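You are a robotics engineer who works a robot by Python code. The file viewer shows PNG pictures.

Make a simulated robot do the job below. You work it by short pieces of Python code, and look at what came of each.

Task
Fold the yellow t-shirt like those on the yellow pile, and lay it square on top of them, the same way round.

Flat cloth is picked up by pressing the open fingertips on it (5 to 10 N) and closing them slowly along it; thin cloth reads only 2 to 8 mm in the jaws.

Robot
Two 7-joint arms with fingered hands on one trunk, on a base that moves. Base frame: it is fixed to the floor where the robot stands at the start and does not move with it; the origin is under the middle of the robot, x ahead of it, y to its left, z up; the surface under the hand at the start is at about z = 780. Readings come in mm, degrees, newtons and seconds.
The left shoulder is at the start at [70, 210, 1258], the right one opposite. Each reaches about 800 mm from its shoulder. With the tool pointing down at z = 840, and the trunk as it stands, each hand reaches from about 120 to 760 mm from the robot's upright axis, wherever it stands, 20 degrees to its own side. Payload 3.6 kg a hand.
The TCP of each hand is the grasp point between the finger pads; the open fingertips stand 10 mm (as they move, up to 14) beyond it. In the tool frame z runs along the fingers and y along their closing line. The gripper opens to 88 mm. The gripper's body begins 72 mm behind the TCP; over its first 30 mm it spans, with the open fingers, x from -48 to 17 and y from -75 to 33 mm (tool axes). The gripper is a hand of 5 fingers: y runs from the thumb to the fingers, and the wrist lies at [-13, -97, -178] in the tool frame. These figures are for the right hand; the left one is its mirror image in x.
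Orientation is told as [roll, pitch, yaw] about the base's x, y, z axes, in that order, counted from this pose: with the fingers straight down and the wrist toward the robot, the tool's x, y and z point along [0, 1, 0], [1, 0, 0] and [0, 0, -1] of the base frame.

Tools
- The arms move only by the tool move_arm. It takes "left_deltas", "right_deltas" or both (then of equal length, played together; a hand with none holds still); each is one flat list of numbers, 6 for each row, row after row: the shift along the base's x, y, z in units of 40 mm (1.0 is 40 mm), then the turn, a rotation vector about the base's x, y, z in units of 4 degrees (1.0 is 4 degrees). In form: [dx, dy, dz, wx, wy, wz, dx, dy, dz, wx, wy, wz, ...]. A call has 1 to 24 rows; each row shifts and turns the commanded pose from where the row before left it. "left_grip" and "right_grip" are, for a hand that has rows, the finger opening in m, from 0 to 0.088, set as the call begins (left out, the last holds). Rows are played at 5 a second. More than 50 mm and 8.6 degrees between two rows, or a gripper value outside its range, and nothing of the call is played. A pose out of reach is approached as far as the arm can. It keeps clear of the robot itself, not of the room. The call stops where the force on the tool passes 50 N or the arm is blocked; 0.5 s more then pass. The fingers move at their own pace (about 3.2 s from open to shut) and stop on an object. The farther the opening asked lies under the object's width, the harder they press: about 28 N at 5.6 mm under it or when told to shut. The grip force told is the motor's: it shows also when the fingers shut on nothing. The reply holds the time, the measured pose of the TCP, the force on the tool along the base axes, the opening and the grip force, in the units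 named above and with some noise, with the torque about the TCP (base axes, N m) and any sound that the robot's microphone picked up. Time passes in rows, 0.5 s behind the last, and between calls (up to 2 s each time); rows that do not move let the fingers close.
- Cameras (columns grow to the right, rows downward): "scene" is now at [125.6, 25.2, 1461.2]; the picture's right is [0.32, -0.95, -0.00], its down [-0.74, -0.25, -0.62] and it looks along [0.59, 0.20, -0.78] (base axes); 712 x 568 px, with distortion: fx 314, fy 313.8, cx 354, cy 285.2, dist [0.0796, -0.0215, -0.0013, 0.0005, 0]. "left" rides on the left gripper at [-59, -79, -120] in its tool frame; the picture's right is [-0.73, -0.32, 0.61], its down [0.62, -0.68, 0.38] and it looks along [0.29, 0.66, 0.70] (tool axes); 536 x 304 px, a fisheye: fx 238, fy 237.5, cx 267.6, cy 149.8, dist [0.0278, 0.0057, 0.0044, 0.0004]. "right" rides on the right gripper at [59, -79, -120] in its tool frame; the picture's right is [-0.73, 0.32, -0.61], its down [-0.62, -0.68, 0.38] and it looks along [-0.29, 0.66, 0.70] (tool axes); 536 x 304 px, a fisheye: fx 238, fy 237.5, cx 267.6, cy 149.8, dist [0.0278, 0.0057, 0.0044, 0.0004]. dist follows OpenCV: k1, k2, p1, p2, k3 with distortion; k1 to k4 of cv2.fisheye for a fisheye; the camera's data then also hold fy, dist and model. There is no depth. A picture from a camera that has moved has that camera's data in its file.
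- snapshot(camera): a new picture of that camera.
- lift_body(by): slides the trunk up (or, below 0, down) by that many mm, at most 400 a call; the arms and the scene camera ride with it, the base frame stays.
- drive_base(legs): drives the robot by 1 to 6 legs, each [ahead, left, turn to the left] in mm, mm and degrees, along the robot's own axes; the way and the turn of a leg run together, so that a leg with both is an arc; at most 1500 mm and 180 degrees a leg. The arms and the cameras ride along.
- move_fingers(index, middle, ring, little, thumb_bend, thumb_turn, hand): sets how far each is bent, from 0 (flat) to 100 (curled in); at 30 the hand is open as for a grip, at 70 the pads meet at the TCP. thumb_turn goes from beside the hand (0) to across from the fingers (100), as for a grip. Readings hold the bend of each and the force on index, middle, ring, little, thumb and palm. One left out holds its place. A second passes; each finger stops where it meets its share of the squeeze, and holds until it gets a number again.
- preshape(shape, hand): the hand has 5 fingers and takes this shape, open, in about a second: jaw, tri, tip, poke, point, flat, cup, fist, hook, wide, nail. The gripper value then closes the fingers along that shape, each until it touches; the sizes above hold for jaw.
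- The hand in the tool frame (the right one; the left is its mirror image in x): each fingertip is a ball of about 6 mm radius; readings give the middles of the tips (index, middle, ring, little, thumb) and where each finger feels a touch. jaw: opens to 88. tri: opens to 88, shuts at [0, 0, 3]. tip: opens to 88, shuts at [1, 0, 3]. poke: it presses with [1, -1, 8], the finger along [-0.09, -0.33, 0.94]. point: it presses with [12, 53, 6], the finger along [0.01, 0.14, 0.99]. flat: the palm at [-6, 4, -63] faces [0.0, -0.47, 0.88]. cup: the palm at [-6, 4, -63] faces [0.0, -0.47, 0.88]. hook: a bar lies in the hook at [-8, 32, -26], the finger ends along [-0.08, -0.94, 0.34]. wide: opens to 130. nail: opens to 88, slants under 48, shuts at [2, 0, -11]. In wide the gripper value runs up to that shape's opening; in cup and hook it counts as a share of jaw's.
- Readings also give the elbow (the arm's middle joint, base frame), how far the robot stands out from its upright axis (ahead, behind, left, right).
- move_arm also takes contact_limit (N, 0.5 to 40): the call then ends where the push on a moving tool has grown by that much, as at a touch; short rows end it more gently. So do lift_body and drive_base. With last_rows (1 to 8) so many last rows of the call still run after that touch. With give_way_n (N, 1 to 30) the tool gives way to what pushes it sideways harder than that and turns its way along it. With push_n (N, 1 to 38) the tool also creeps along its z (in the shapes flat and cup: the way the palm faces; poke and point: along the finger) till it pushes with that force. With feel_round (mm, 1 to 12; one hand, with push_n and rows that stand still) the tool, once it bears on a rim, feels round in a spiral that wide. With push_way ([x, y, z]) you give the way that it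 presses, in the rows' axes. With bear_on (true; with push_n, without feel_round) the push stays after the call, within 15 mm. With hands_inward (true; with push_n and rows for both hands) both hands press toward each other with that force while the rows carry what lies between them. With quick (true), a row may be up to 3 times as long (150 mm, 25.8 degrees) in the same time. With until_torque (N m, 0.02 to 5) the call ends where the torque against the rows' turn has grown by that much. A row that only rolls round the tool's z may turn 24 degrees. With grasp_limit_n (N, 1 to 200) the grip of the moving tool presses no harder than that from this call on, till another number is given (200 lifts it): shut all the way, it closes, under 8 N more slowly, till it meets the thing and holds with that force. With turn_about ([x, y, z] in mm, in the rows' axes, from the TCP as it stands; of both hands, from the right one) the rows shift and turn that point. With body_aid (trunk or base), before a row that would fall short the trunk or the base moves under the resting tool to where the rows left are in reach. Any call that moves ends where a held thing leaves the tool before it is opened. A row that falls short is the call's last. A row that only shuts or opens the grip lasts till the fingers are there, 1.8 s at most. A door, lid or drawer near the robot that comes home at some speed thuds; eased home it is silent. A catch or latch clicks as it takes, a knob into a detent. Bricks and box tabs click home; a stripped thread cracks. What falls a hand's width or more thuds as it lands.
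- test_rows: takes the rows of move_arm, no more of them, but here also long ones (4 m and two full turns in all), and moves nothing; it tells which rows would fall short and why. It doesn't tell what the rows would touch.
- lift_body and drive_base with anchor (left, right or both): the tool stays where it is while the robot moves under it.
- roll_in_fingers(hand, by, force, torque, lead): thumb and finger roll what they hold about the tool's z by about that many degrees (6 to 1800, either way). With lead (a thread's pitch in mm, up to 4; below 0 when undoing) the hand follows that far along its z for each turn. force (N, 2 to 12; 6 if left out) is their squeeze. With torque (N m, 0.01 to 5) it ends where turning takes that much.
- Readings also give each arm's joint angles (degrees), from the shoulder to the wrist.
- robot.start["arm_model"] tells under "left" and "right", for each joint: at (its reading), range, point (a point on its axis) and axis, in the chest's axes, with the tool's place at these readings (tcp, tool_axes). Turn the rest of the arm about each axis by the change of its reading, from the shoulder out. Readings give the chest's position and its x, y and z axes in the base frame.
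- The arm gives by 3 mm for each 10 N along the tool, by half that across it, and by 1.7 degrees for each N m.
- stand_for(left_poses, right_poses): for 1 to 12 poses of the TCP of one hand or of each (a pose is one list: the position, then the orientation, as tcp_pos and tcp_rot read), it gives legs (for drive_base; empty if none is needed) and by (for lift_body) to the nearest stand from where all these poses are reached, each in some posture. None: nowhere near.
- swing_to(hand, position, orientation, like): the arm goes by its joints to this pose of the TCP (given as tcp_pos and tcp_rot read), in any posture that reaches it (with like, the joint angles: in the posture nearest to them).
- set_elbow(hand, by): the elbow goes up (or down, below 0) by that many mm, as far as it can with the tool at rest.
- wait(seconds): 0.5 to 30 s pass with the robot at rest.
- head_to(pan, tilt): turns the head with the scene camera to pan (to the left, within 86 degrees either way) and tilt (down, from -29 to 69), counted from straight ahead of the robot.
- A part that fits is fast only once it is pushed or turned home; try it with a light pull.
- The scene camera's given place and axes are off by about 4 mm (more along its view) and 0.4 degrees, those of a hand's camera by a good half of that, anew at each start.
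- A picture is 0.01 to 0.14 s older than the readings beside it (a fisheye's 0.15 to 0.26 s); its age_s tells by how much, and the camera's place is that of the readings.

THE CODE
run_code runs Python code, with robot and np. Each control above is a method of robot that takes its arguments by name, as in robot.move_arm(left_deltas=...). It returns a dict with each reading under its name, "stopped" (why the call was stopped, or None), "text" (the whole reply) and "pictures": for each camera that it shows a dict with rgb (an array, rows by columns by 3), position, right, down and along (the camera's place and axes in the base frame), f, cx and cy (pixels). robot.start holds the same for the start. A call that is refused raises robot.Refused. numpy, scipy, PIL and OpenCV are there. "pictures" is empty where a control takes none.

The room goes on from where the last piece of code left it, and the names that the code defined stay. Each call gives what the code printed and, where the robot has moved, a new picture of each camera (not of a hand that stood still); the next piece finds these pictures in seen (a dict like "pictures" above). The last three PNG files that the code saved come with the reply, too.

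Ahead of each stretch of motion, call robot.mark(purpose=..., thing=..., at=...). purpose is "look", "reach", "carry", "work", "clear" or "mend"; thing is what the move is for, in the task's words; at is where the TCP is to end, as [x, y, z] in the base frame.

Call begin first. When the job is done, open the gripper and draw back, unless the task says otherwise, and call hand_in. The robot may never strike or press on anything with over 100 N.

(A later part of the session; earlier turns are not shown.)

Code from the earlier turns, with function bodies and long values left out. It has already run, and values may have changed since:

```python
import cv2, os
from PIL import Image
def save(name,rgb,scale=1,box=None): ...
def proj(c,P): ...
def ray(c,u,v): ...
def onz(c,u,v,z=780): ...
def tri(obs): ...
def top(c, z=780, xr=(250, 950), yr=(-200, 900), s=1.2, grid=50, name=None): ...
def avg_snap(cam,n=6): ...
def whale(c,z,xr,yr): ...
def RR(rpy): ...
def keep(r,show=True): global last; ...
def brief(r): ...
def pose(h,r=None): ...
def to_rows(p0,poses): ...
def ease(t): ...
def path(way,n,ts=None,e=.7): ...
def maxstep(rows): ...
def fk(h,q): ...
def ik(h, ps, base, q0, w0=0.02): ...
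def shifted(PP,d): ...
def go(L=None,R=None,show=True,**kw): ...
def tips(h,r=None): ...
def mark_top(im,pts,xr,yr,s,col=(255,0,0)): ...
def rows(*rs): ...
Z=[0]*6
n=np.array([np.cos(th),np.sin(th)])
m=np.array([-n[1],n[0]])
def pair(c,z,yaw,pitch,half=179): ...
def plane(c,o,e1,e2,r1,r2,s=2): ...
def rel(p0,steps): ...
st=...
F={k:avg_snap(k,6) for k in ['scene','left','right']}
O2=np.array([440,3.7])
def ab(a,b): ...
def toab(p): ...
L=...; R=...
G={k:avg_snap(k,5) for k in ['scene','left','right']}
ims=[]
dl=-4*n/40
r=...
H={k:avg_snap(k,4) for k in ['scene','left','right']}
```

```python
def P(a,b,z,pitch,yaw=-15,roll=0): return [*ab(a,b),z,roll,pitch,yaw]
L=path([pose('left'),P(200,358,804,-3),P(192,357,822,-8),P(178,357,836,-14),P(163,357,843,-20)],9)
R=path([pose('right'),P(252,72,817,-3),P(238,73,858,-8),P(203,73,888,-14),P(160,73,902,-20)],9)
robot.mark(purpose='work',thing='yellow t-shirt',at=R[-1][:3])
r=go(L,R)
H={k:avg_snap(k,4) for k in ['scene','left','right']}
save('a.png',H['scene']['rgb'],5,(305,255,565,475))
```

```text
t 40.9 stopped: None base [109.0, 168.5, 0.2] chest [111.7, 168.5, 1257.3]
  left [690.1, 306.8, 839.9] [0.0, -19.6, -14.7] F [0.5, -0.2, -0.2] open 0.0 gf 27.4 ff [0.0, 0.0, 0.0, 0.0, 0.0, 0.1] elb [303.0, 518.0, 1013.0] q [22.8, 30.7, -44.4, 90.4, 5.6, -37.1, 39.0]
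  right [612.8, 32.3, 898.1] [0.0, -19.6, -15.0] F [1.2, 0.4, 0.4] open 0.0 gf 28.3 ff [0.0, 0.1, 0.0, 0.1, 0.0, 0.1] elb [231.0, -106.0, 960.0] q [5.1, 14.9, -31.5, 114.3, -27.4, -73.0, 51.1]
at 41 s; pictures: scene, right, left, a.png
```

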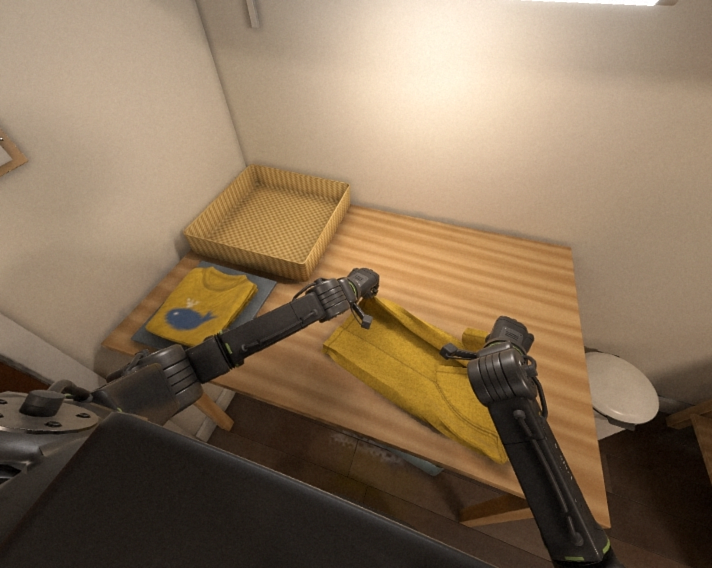

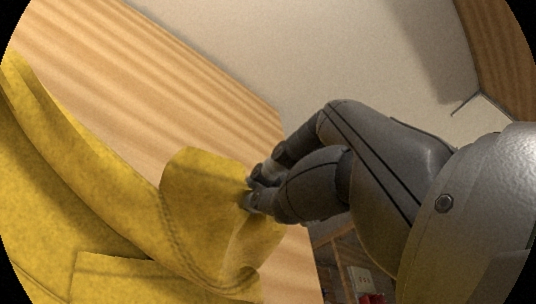

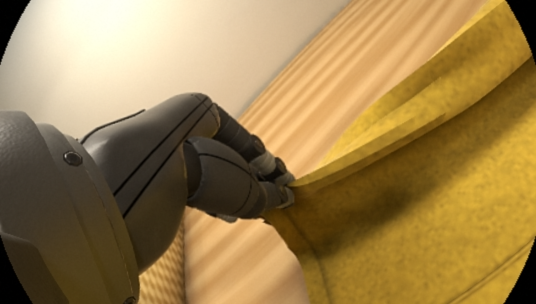

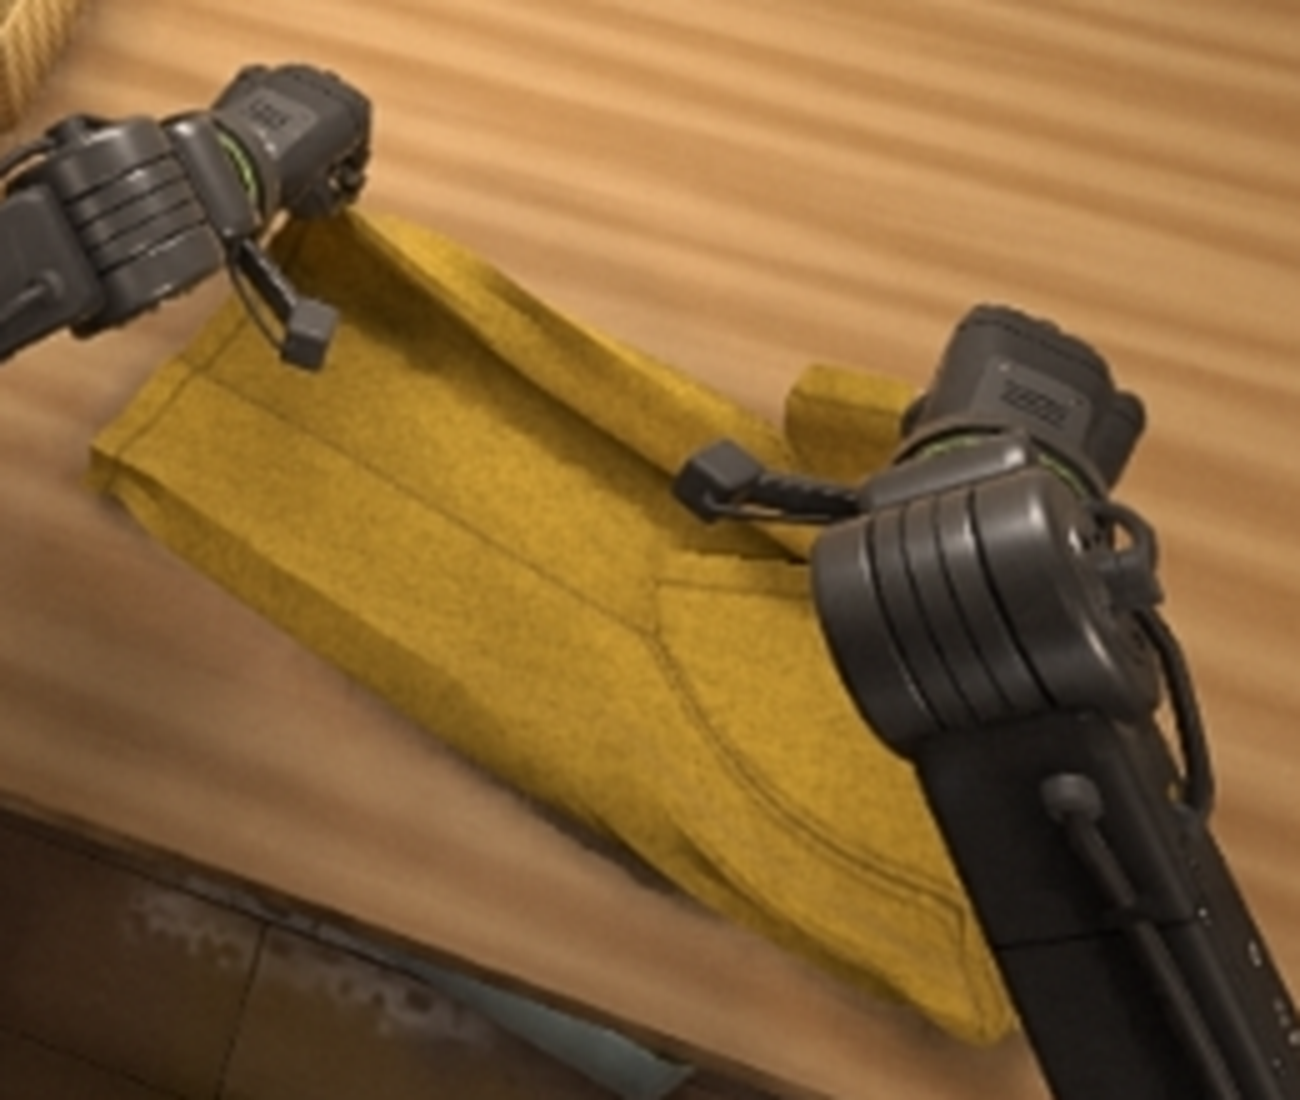

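```python
for nme,o in dict(armpit=[(H['right'],160,189),(H['scene'],463,344)],corner=[(H['right'],182,147),(H['scene'],468,328.6)],slB=[(H['right'],76,252),(H['scene'],437.5,365.5)]).items():
    p,e=tri(o);print(nme,toab(p),p[2].round(),e)
save('a.png',H['right']['rgb'],4,(0,30,330,304));save('b.png',H['left']['rgb'],4,(220,0,536,304))
```

```text
armpit [144.3 120.4] 862.0 [array([4.6, 5.3]), array([-1.8, -1.4])]
corner [172.2 125.6] 879.0 [array([4.9, 3.9]), array([-2., -1.])]
slB [ 92.8 143.6] 819.0 [array([2.7, 3.9]), array([-1. , -1.1])]
at 41 s; pictures: a.png, b.png
```

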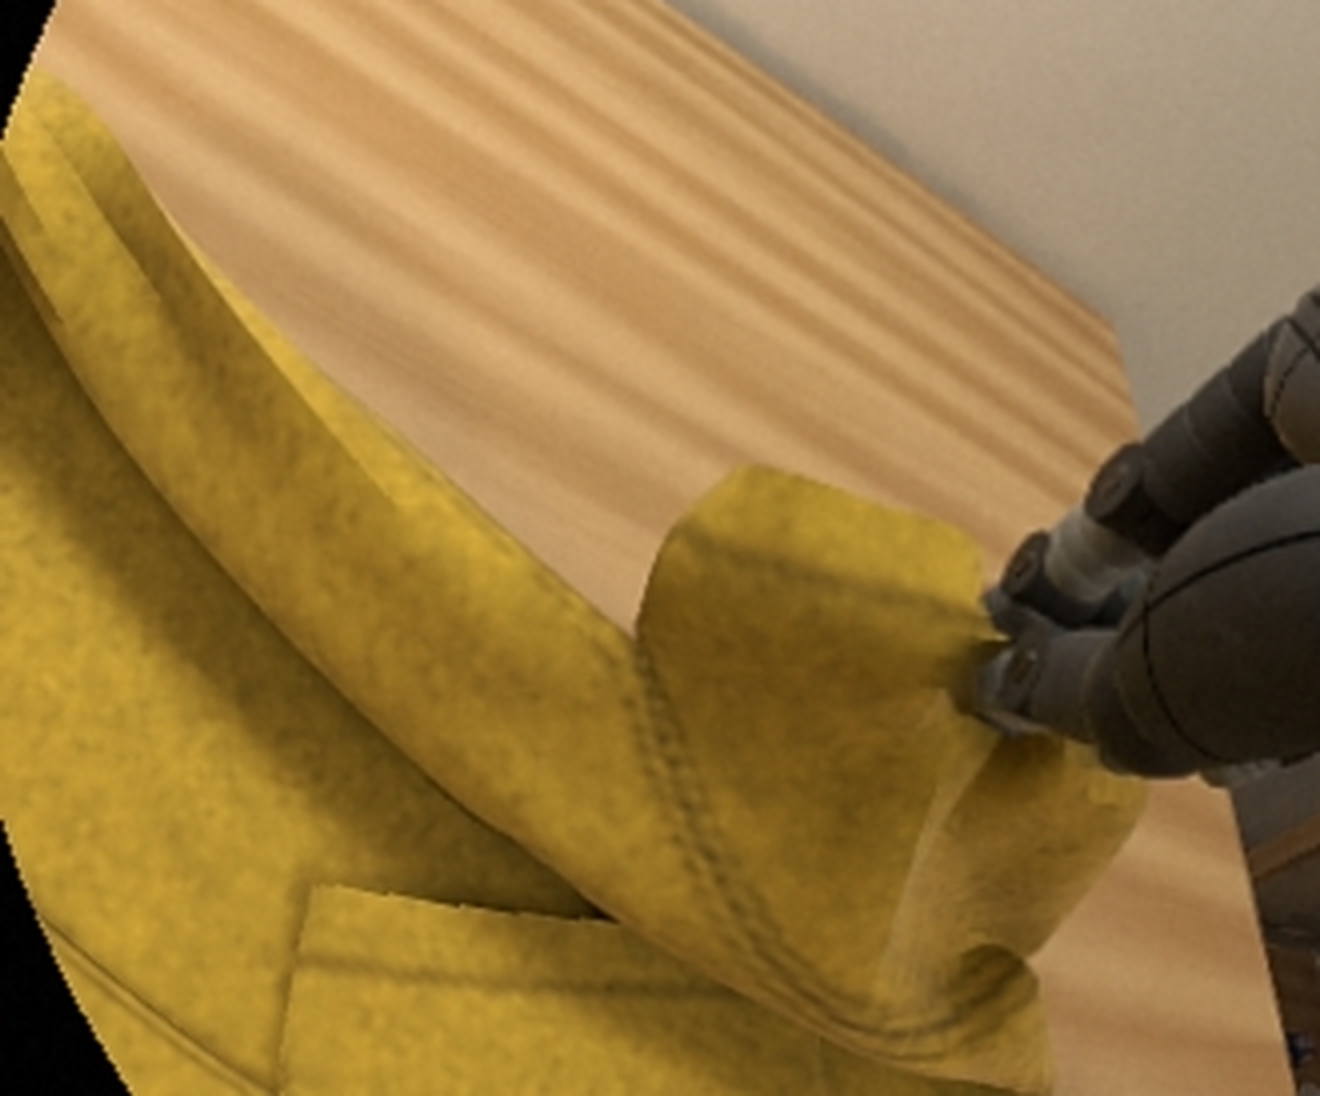

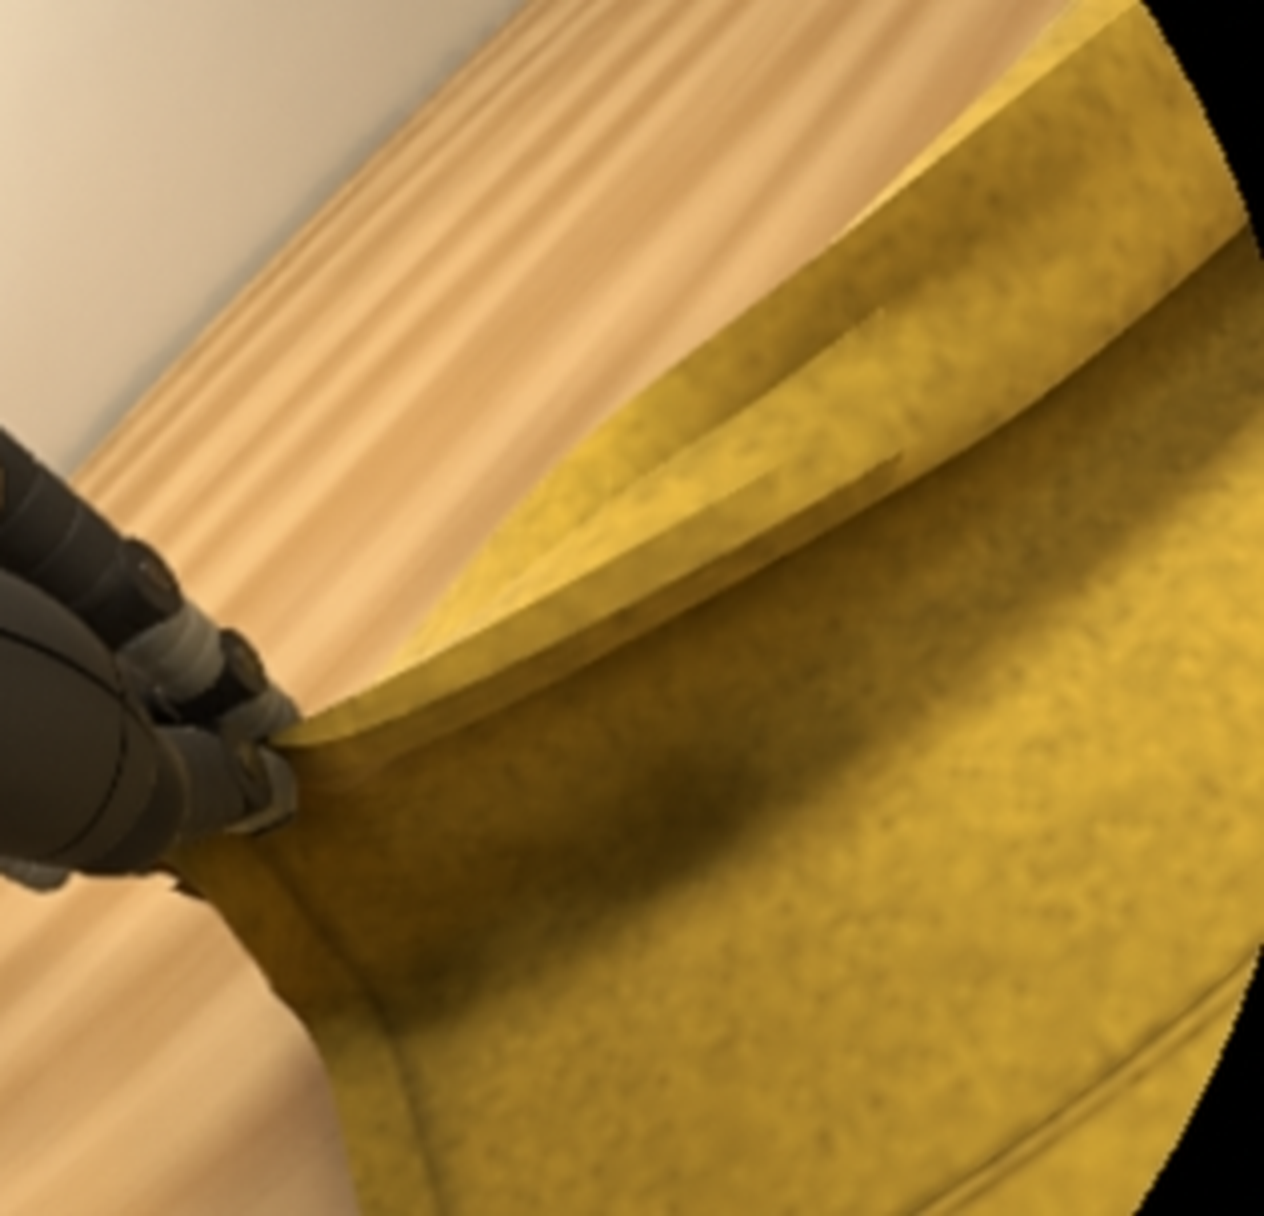

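```python
L=path([pose('left'),P(160,358,848,-21),P(155,359,852,-23)],4)
R=path([pose('right'),P(152,73,916,-22),P(138,73,926,-24)],4)
r=go(L,R)
H={k:avg_snap(k,4) for k in ['scene','left','right']}
save('a.png',H['scene']['rgb'],5,(305,255,565,475))
save('b.png',H['right']['rgb'],3,(0,0,400,304))
```

```text
t 42.3 stopped: None base [109.0, 168.5, 0.2] chest [111.4, 168.6, 1257.4]
  left [682.2, 310.7, 851.9] [0.0, -23.1, -14.9] F [0.5, -0.6, -0.9] open 0.0 gf 28.4 ff [0.0, 0.0, 0.1, 0.0, 0.1, 0.0] elb [288.0, 525.0, 1010.0] q [19.4, 32.0, -42.0, 94.4, 1.8, -35.3, 40.8]
  right [592.6, 38.3, 925.9] [-0.2, -24.3, -14.9] F [1.1, 0.4, -0.1] open 0.0 gf 28.3 ff [0.0, 0.0, 0.0, 0.1, 0.0, 0.0] elb [205.0, -93.0, 955.0] q [0.2, 12.4, -31.0, 121.1, -34.5, -72.6, 48.4]
at 42 s; pictures: scene, right, left, a.png, b.png
```

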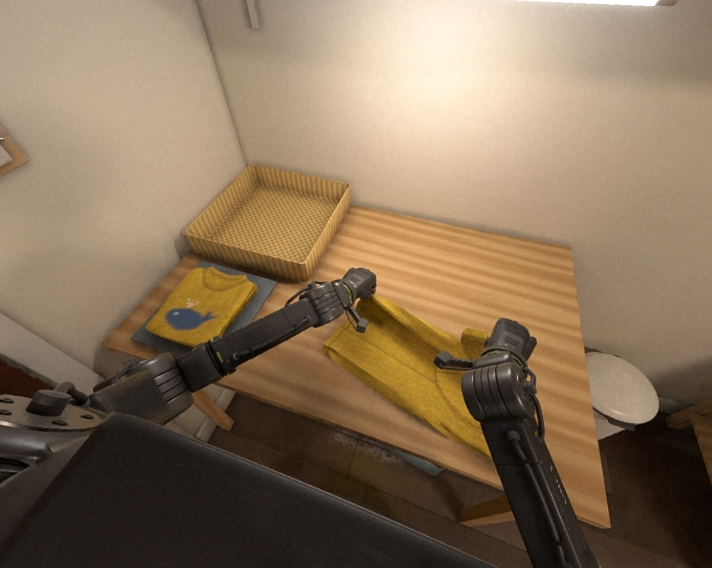

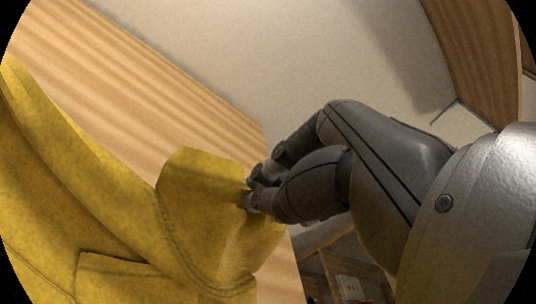

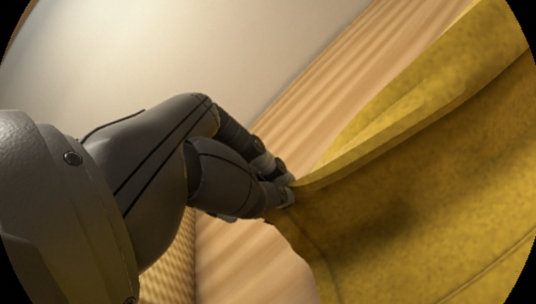

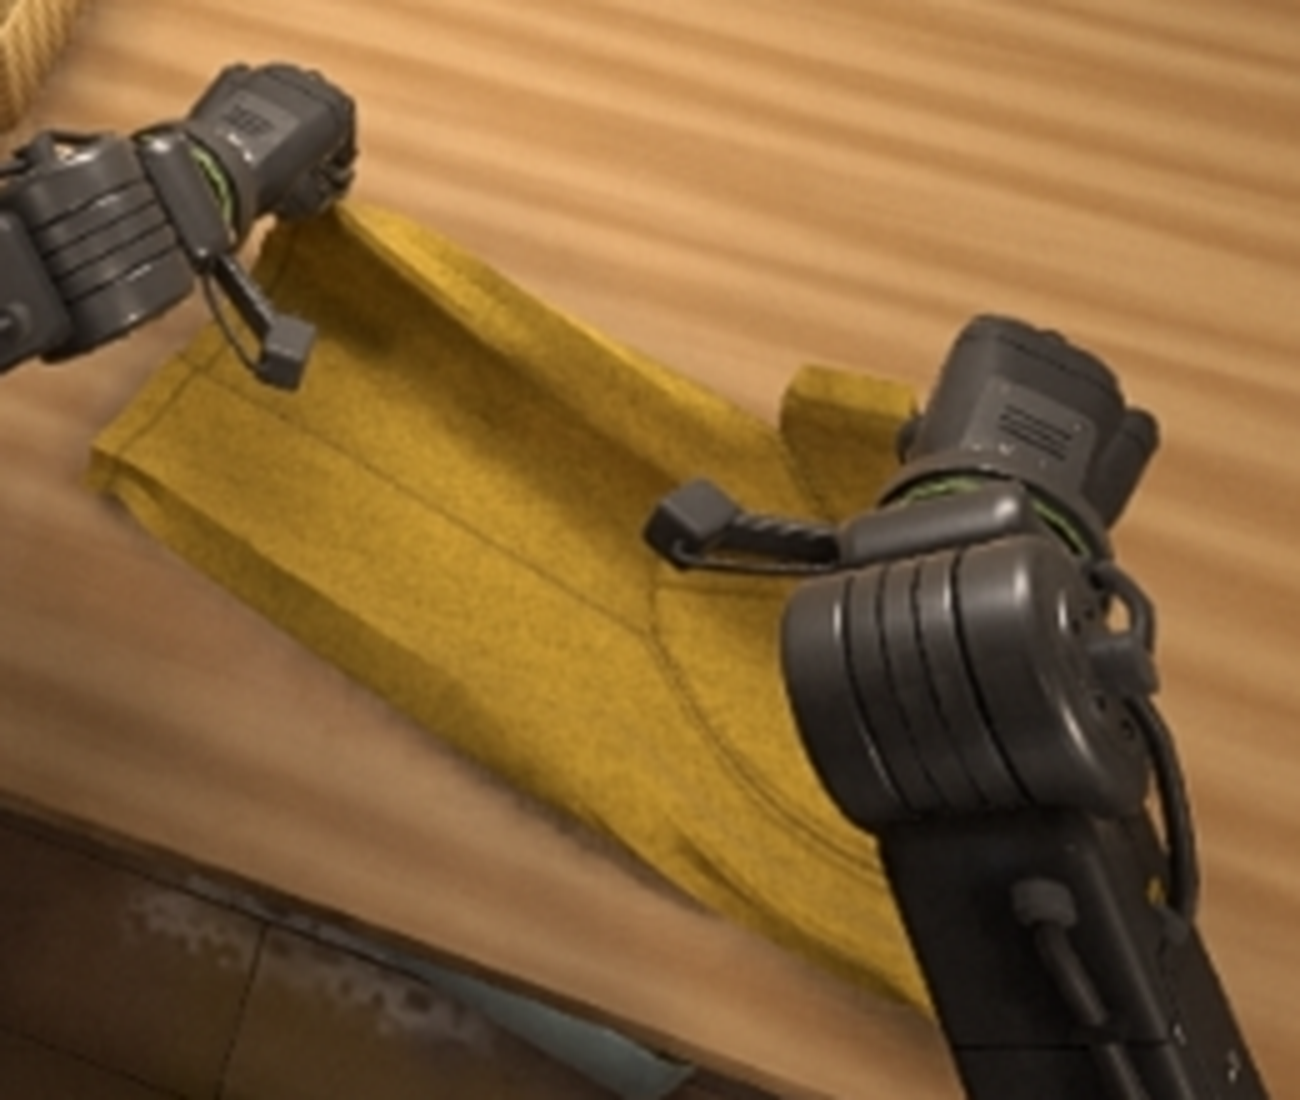

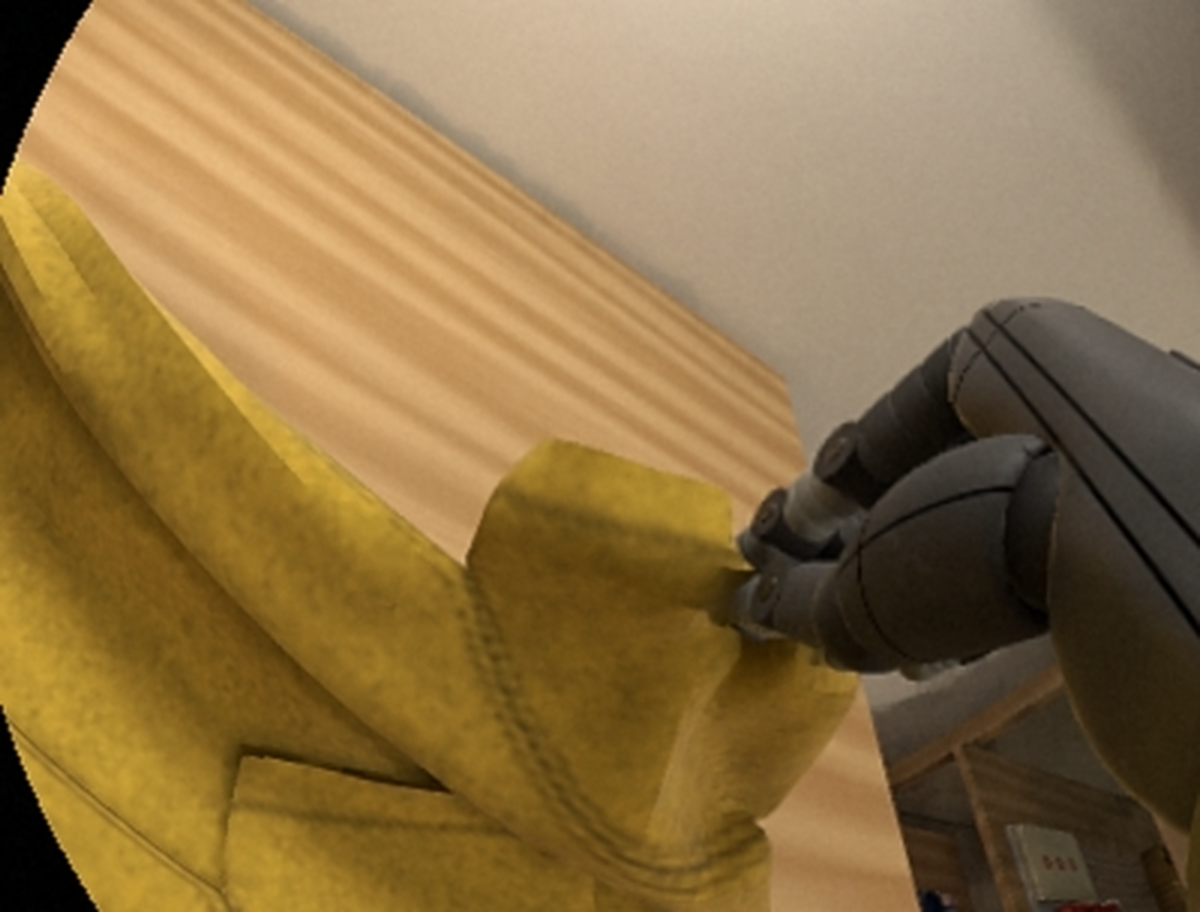

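```python
L=path([pose('left'),P(148,358,840,-27),P(140,357,820,-32)],8)
R=path([pose('right'),P(100,74,885,-28),P(68,75,830,-32)],8)
robot.mark(purpose='work',thing='yellow t-shirt',at=R[-1][:3])
r=go(L,R)
H={k:avg_snap(k,4) for k in ['scene','left','right']}
def topab(c,z=790,ar=(-80,280),br=(-60,440),s=2.4,name=None):
    im=plane(c,[O2[0],O2[1],z],[-m[0],-m[1],0],[n[0],n[1],0],(-br[1],-br[0]),ar,s)
    ov=im.copy()
    for v in range(int(np.ceil(ar[0]/50))*50,ar[1],50): cv2.line(ov,(0,int((ar[1]-v)*s)),(im.shape[1],int((ar[1]-v)*s)),(0,255,255))
    for v in range(int(np.ceil(br[0]/50))*50,br[1],50): cv2.line(ov,(int((br[1]-v)*s),0),(int((br[1]-v)*s),im.shape[0]),(0,255,255))
    im=cv2.addWeighted(ov,.25,im,.75,0)
    if name: Image.fromarray(im).save(name)
    return im
topab(H['scene'],798,name='a.png')
save('b.png',H['right']['rgb'],3,(0,0,400,304));save('c.png',H['left']['rgb'],3,(200,0,536,304))
```

```text
t 44.5 stopped: None base [109.0, 168.5, 0.2] chest [110.6, 168.6, 1257.3]
  left [667.4, 312.1, 819.8] [-0.2, -31.7, -15.1] F [0.5, -1.4, -0.2] open 0.0 gf 28.3 ff [0.1, 0.1, 0.0, 0.0, 0.0, 0.0] elb [243.0, 498.0, 981.0] q [8.4, 25.7, -32.8, 89.6, -15.1, -19.7, 44.8]
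  right [524.6, 59.1, 830.1] [0.2, -31.8, -15.1] F [2.2, 1.0, 0.5] open 0.0 gf 28.3 ff [0.1, 0.0, 0.0, 0.1, 0.1, 0.0] elb [126.0, -95.0, 959.0] q [-14.4, 13.3, -37.9, 109.7, -63.4, -57.7, 75.8]
at 44 s; pictures: scene, right, left, a.png, b.png, c.png
```

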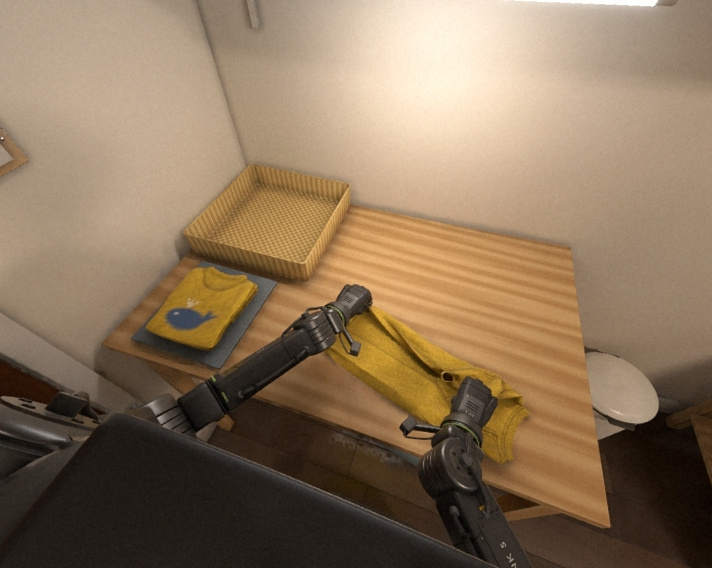

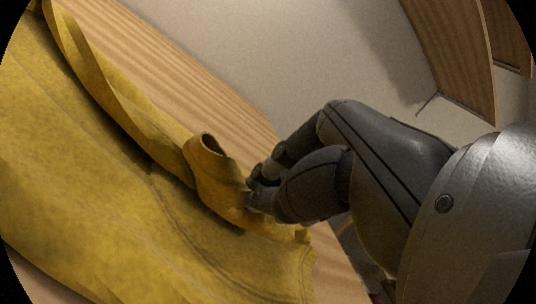

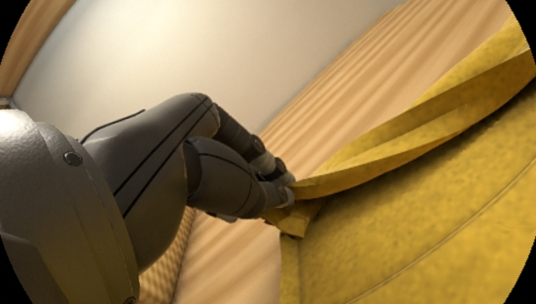

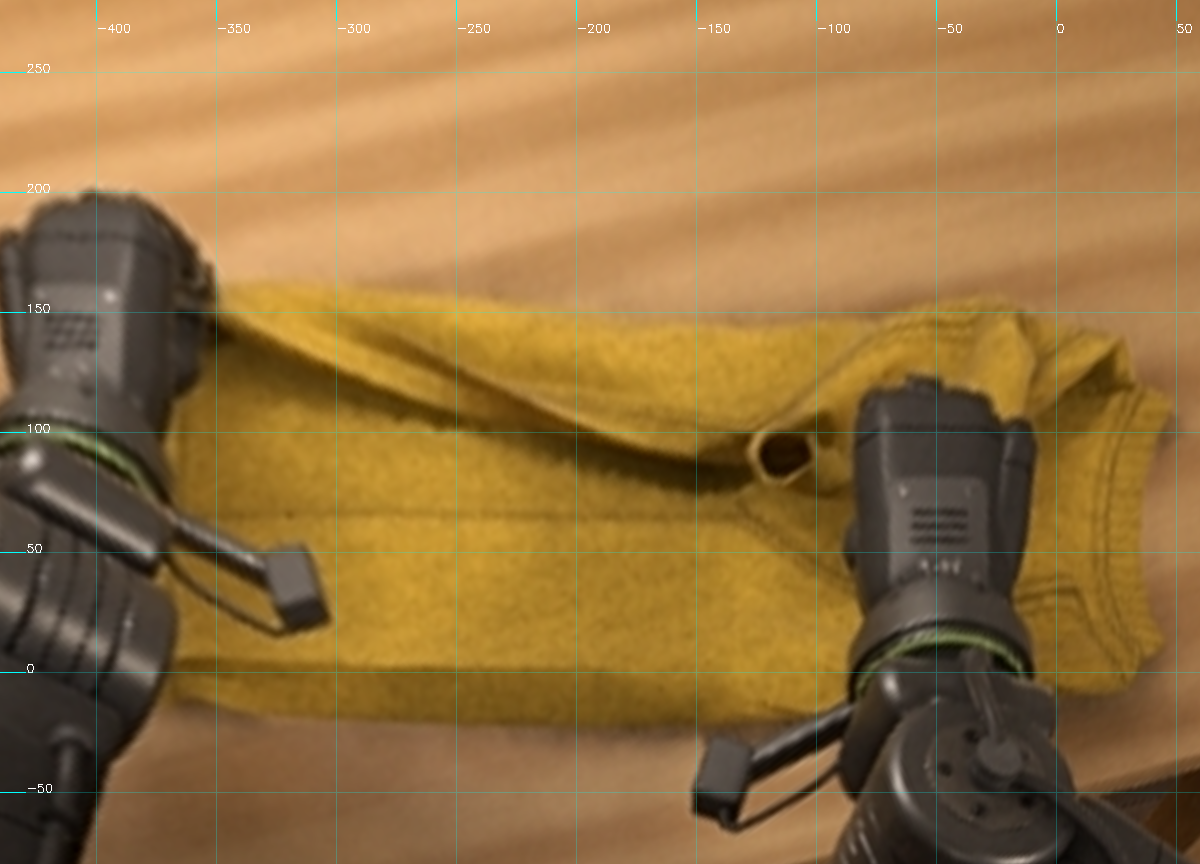

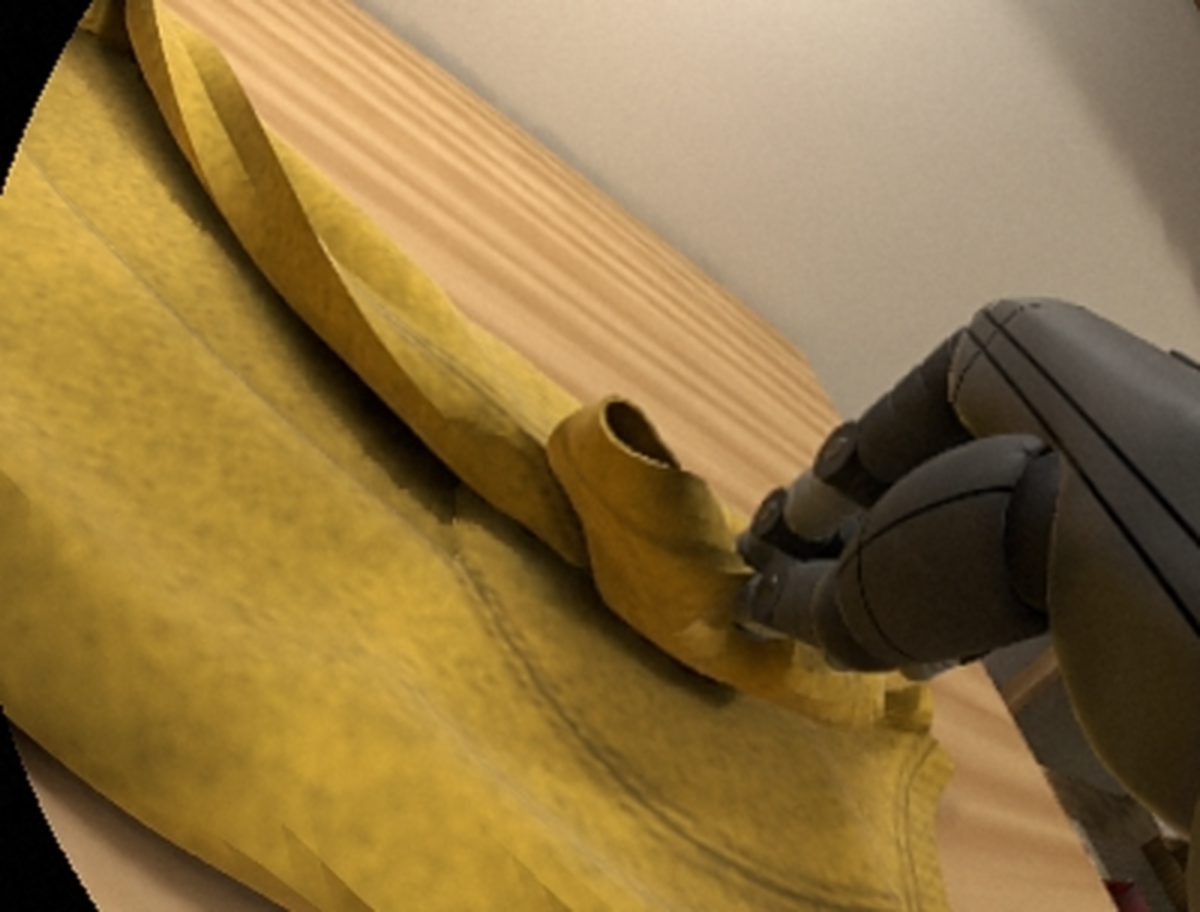

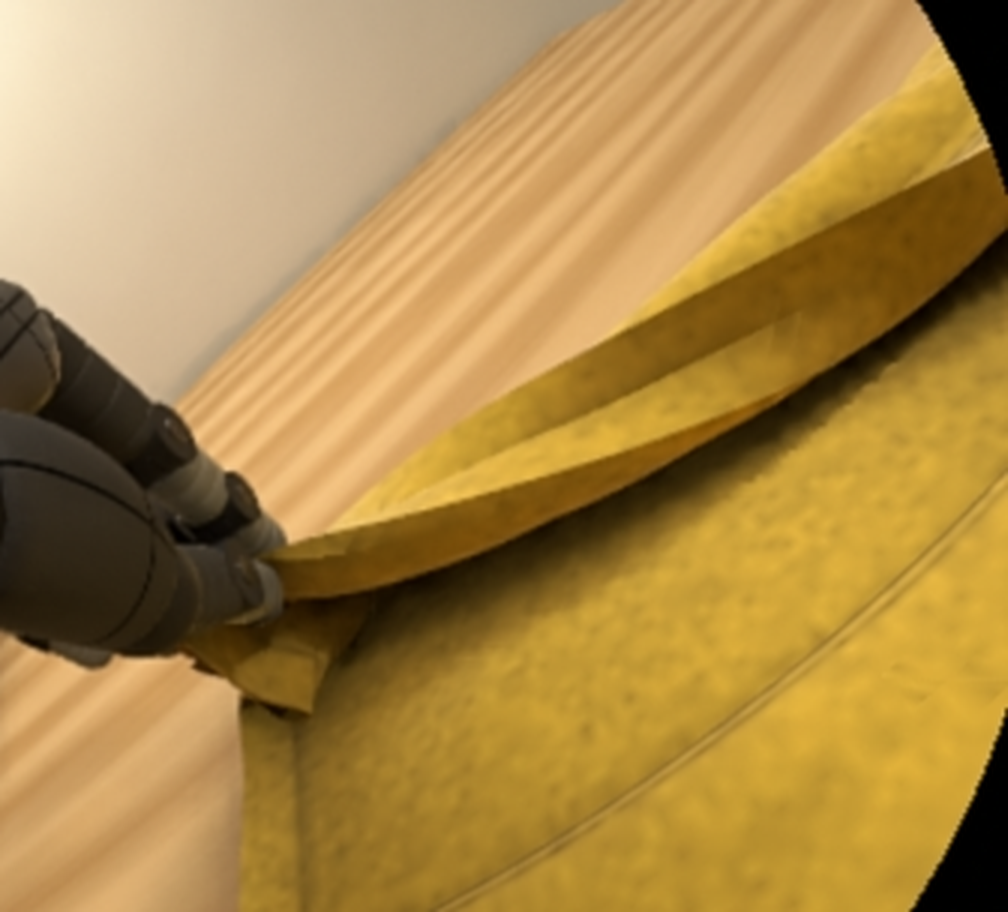

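```python
L=path([pose('left'),P(116,358,818,-34)],4)
R=path([pose('right'),P(42,72,828,-34)],4)
robot.mark(purpose='work',thing='yellow t-shirt',at=R[-1][:3])
r=go(L,R)
H={k:avg_snap(k,4) for k in ['scene','left','right']}
topab(H['scene'],798,name='a.png')
save('b.png',H['right']['rgb'],3,(0,0,400,304));save('c.png',H['left']['rgb'],3,(200,0,536,304))
```

```text
t 45.8 stopped: None base [109.0, 168.5, 0.2] chest [110.4, 168.5, 1257.3]
  left [645.0, 318.9, 818.2] [0.2, -34.1, -15.0] F [1.0, -0.5, -1.0] open 0.0 gf 28.0 ff [0.0, 0.1, 0.0, 0.1, 0.0, 0.0] elb [212.0, 494.0, 974.0] q [1.7, 24.5, -27.8, 92.9, -20.0, -16.4, 44.9]
  right [499.4, 62.1, 827.4] [-0.1, -34.0, -14.9] F [1.2, 0.5, -0.4] open 0.0 gf 27.8 ff [0.0, 0.0, 0.0, 0.1, 0.1, 0.1] elb [106.0, -98.0, 963.0] q [-18.3, 13.9, -39.7, 110.1, -70.7, -57.9, 80.8]
at 46 s; pictures: scene, right, left, a.png, b.png, c.png
```

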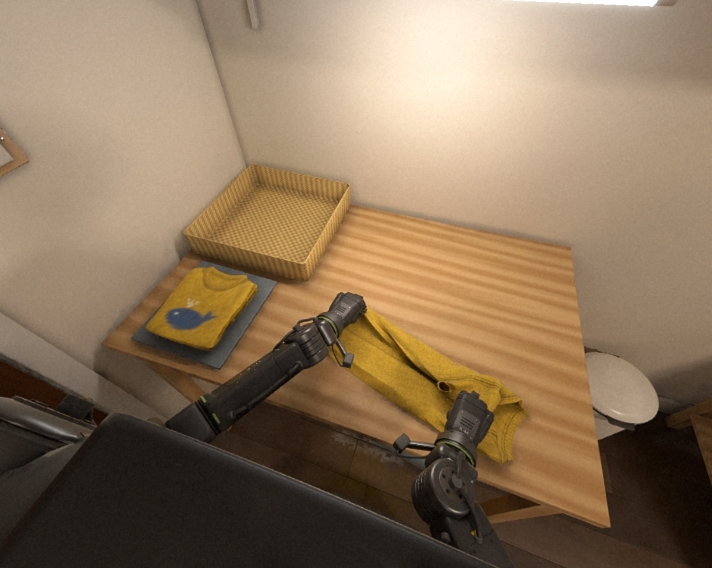

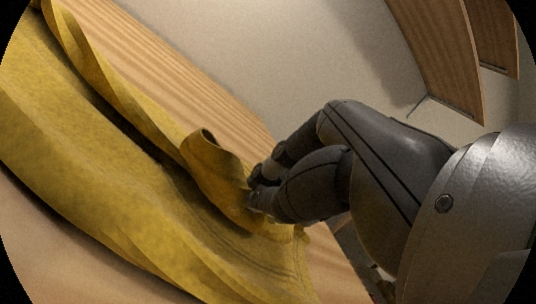

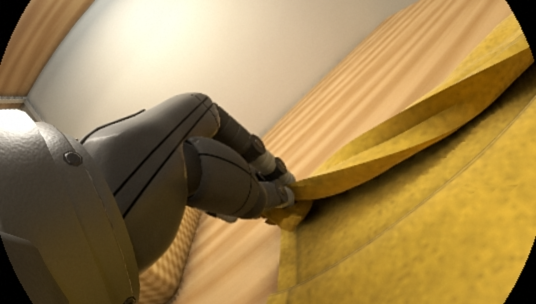

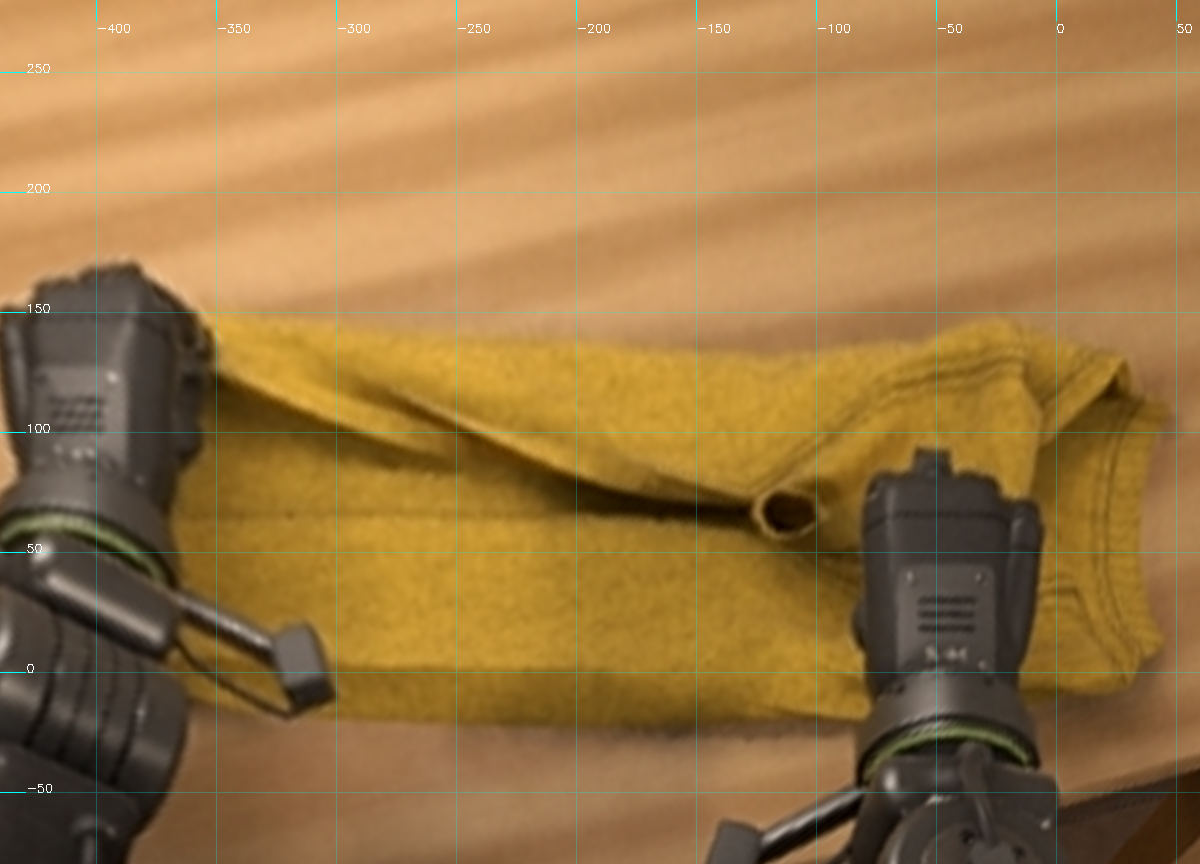

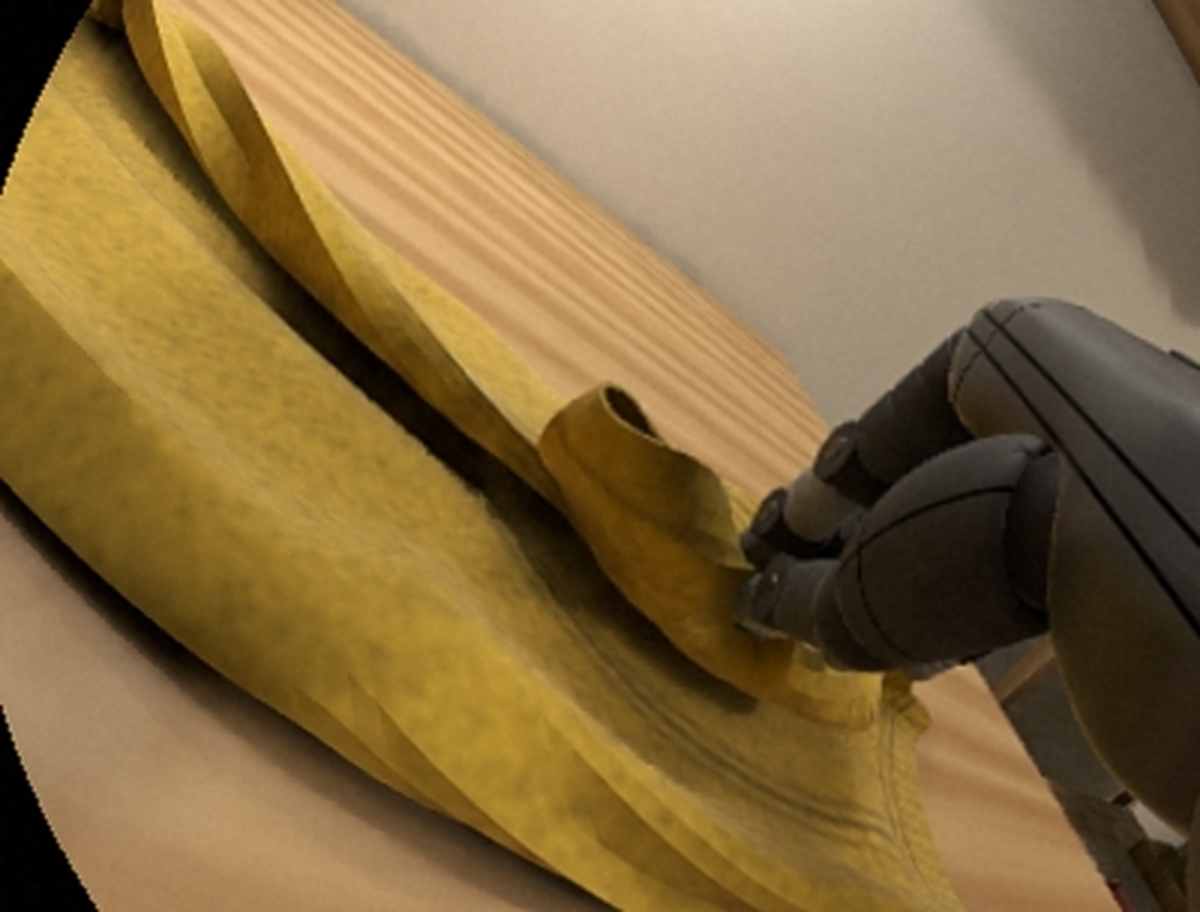

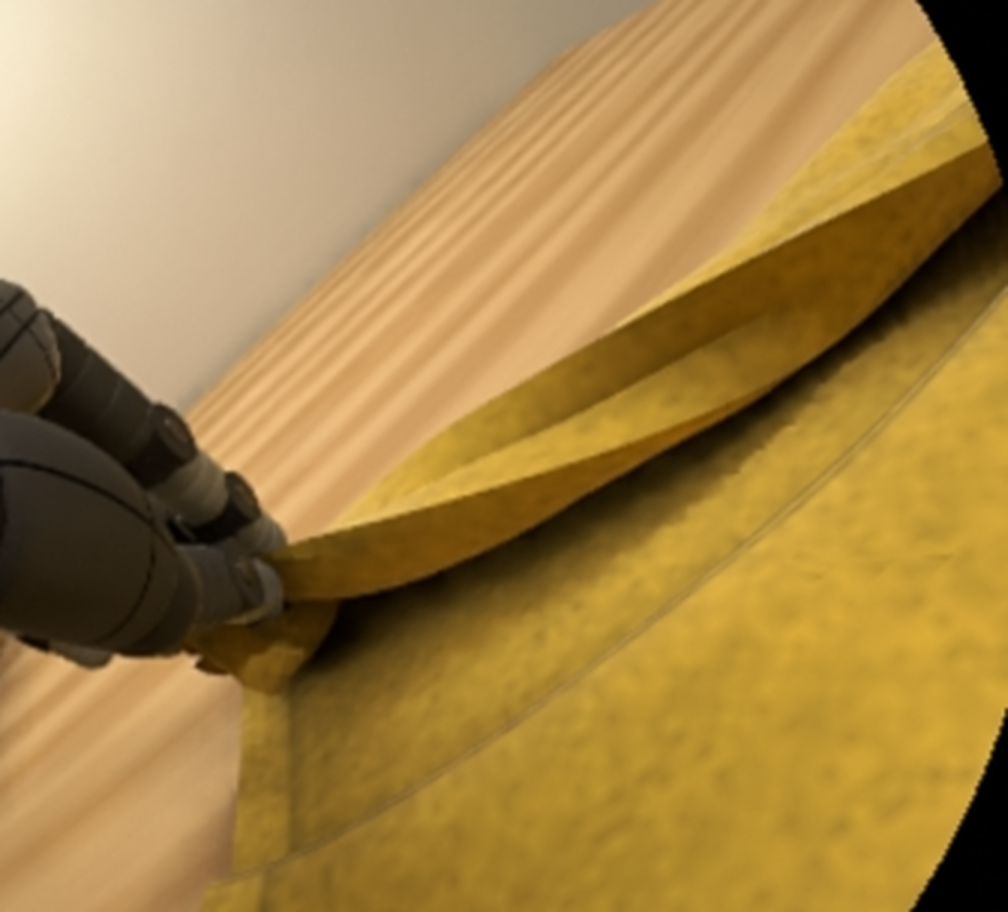

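```python
L=path([pose('left'),P(130,358,819,-34),P(140,357,812,-34)],6)
R=path([pose('right'),P(68,74,834,-34),P(88,73,826,-34)],6)
robot.mark(purpose='mend',thing='yellow t-shirt',at=R[-1][:3])
r=go(L,R)
H={k:avg_snap(k,4) for k in ['scene','left','right']}
topab(H['scene'],798,name='a.png')
save('b.png',H['right']['rgb'],3,(0,0,400,304));save('c.png',H['left']['rgb'],3,(200,0,536,304))
```

```text
t 47.5 stopped: None base [109.0, 168.5, 0.2] chest [110.7, 168.4, 1257.3]
  left [668.1, 313.1, 811.7] [0.4, -34.2, -15.1] F [1.3, -0.8, -0.3] open 0.0 gf 28.3 ff [0.1, 0.1, 0.1, 0.0, 0.1, 0.0] elb [233.0, 482.0, 972.0] q [6.0, 22.2, -28.7, 86.9, -19.8, -14.7, 44.4]
  right [544.1, 51.2, 826.3] [-0.1, -34.0, -14.9] F [1.6, 0.3, 0.0] open 0.0 gf 28.0 ff [0.1, 0.1, 0.0, 0.0, 0.0, 0.0] elb [138.0, -94.0, 957.0] q [-12.4, 13.0, -36.5, 106.2, -65.1, -55.1, 78.1]
at 47 s; pictures: scene, right, left, a.png, b.png, c.png
```

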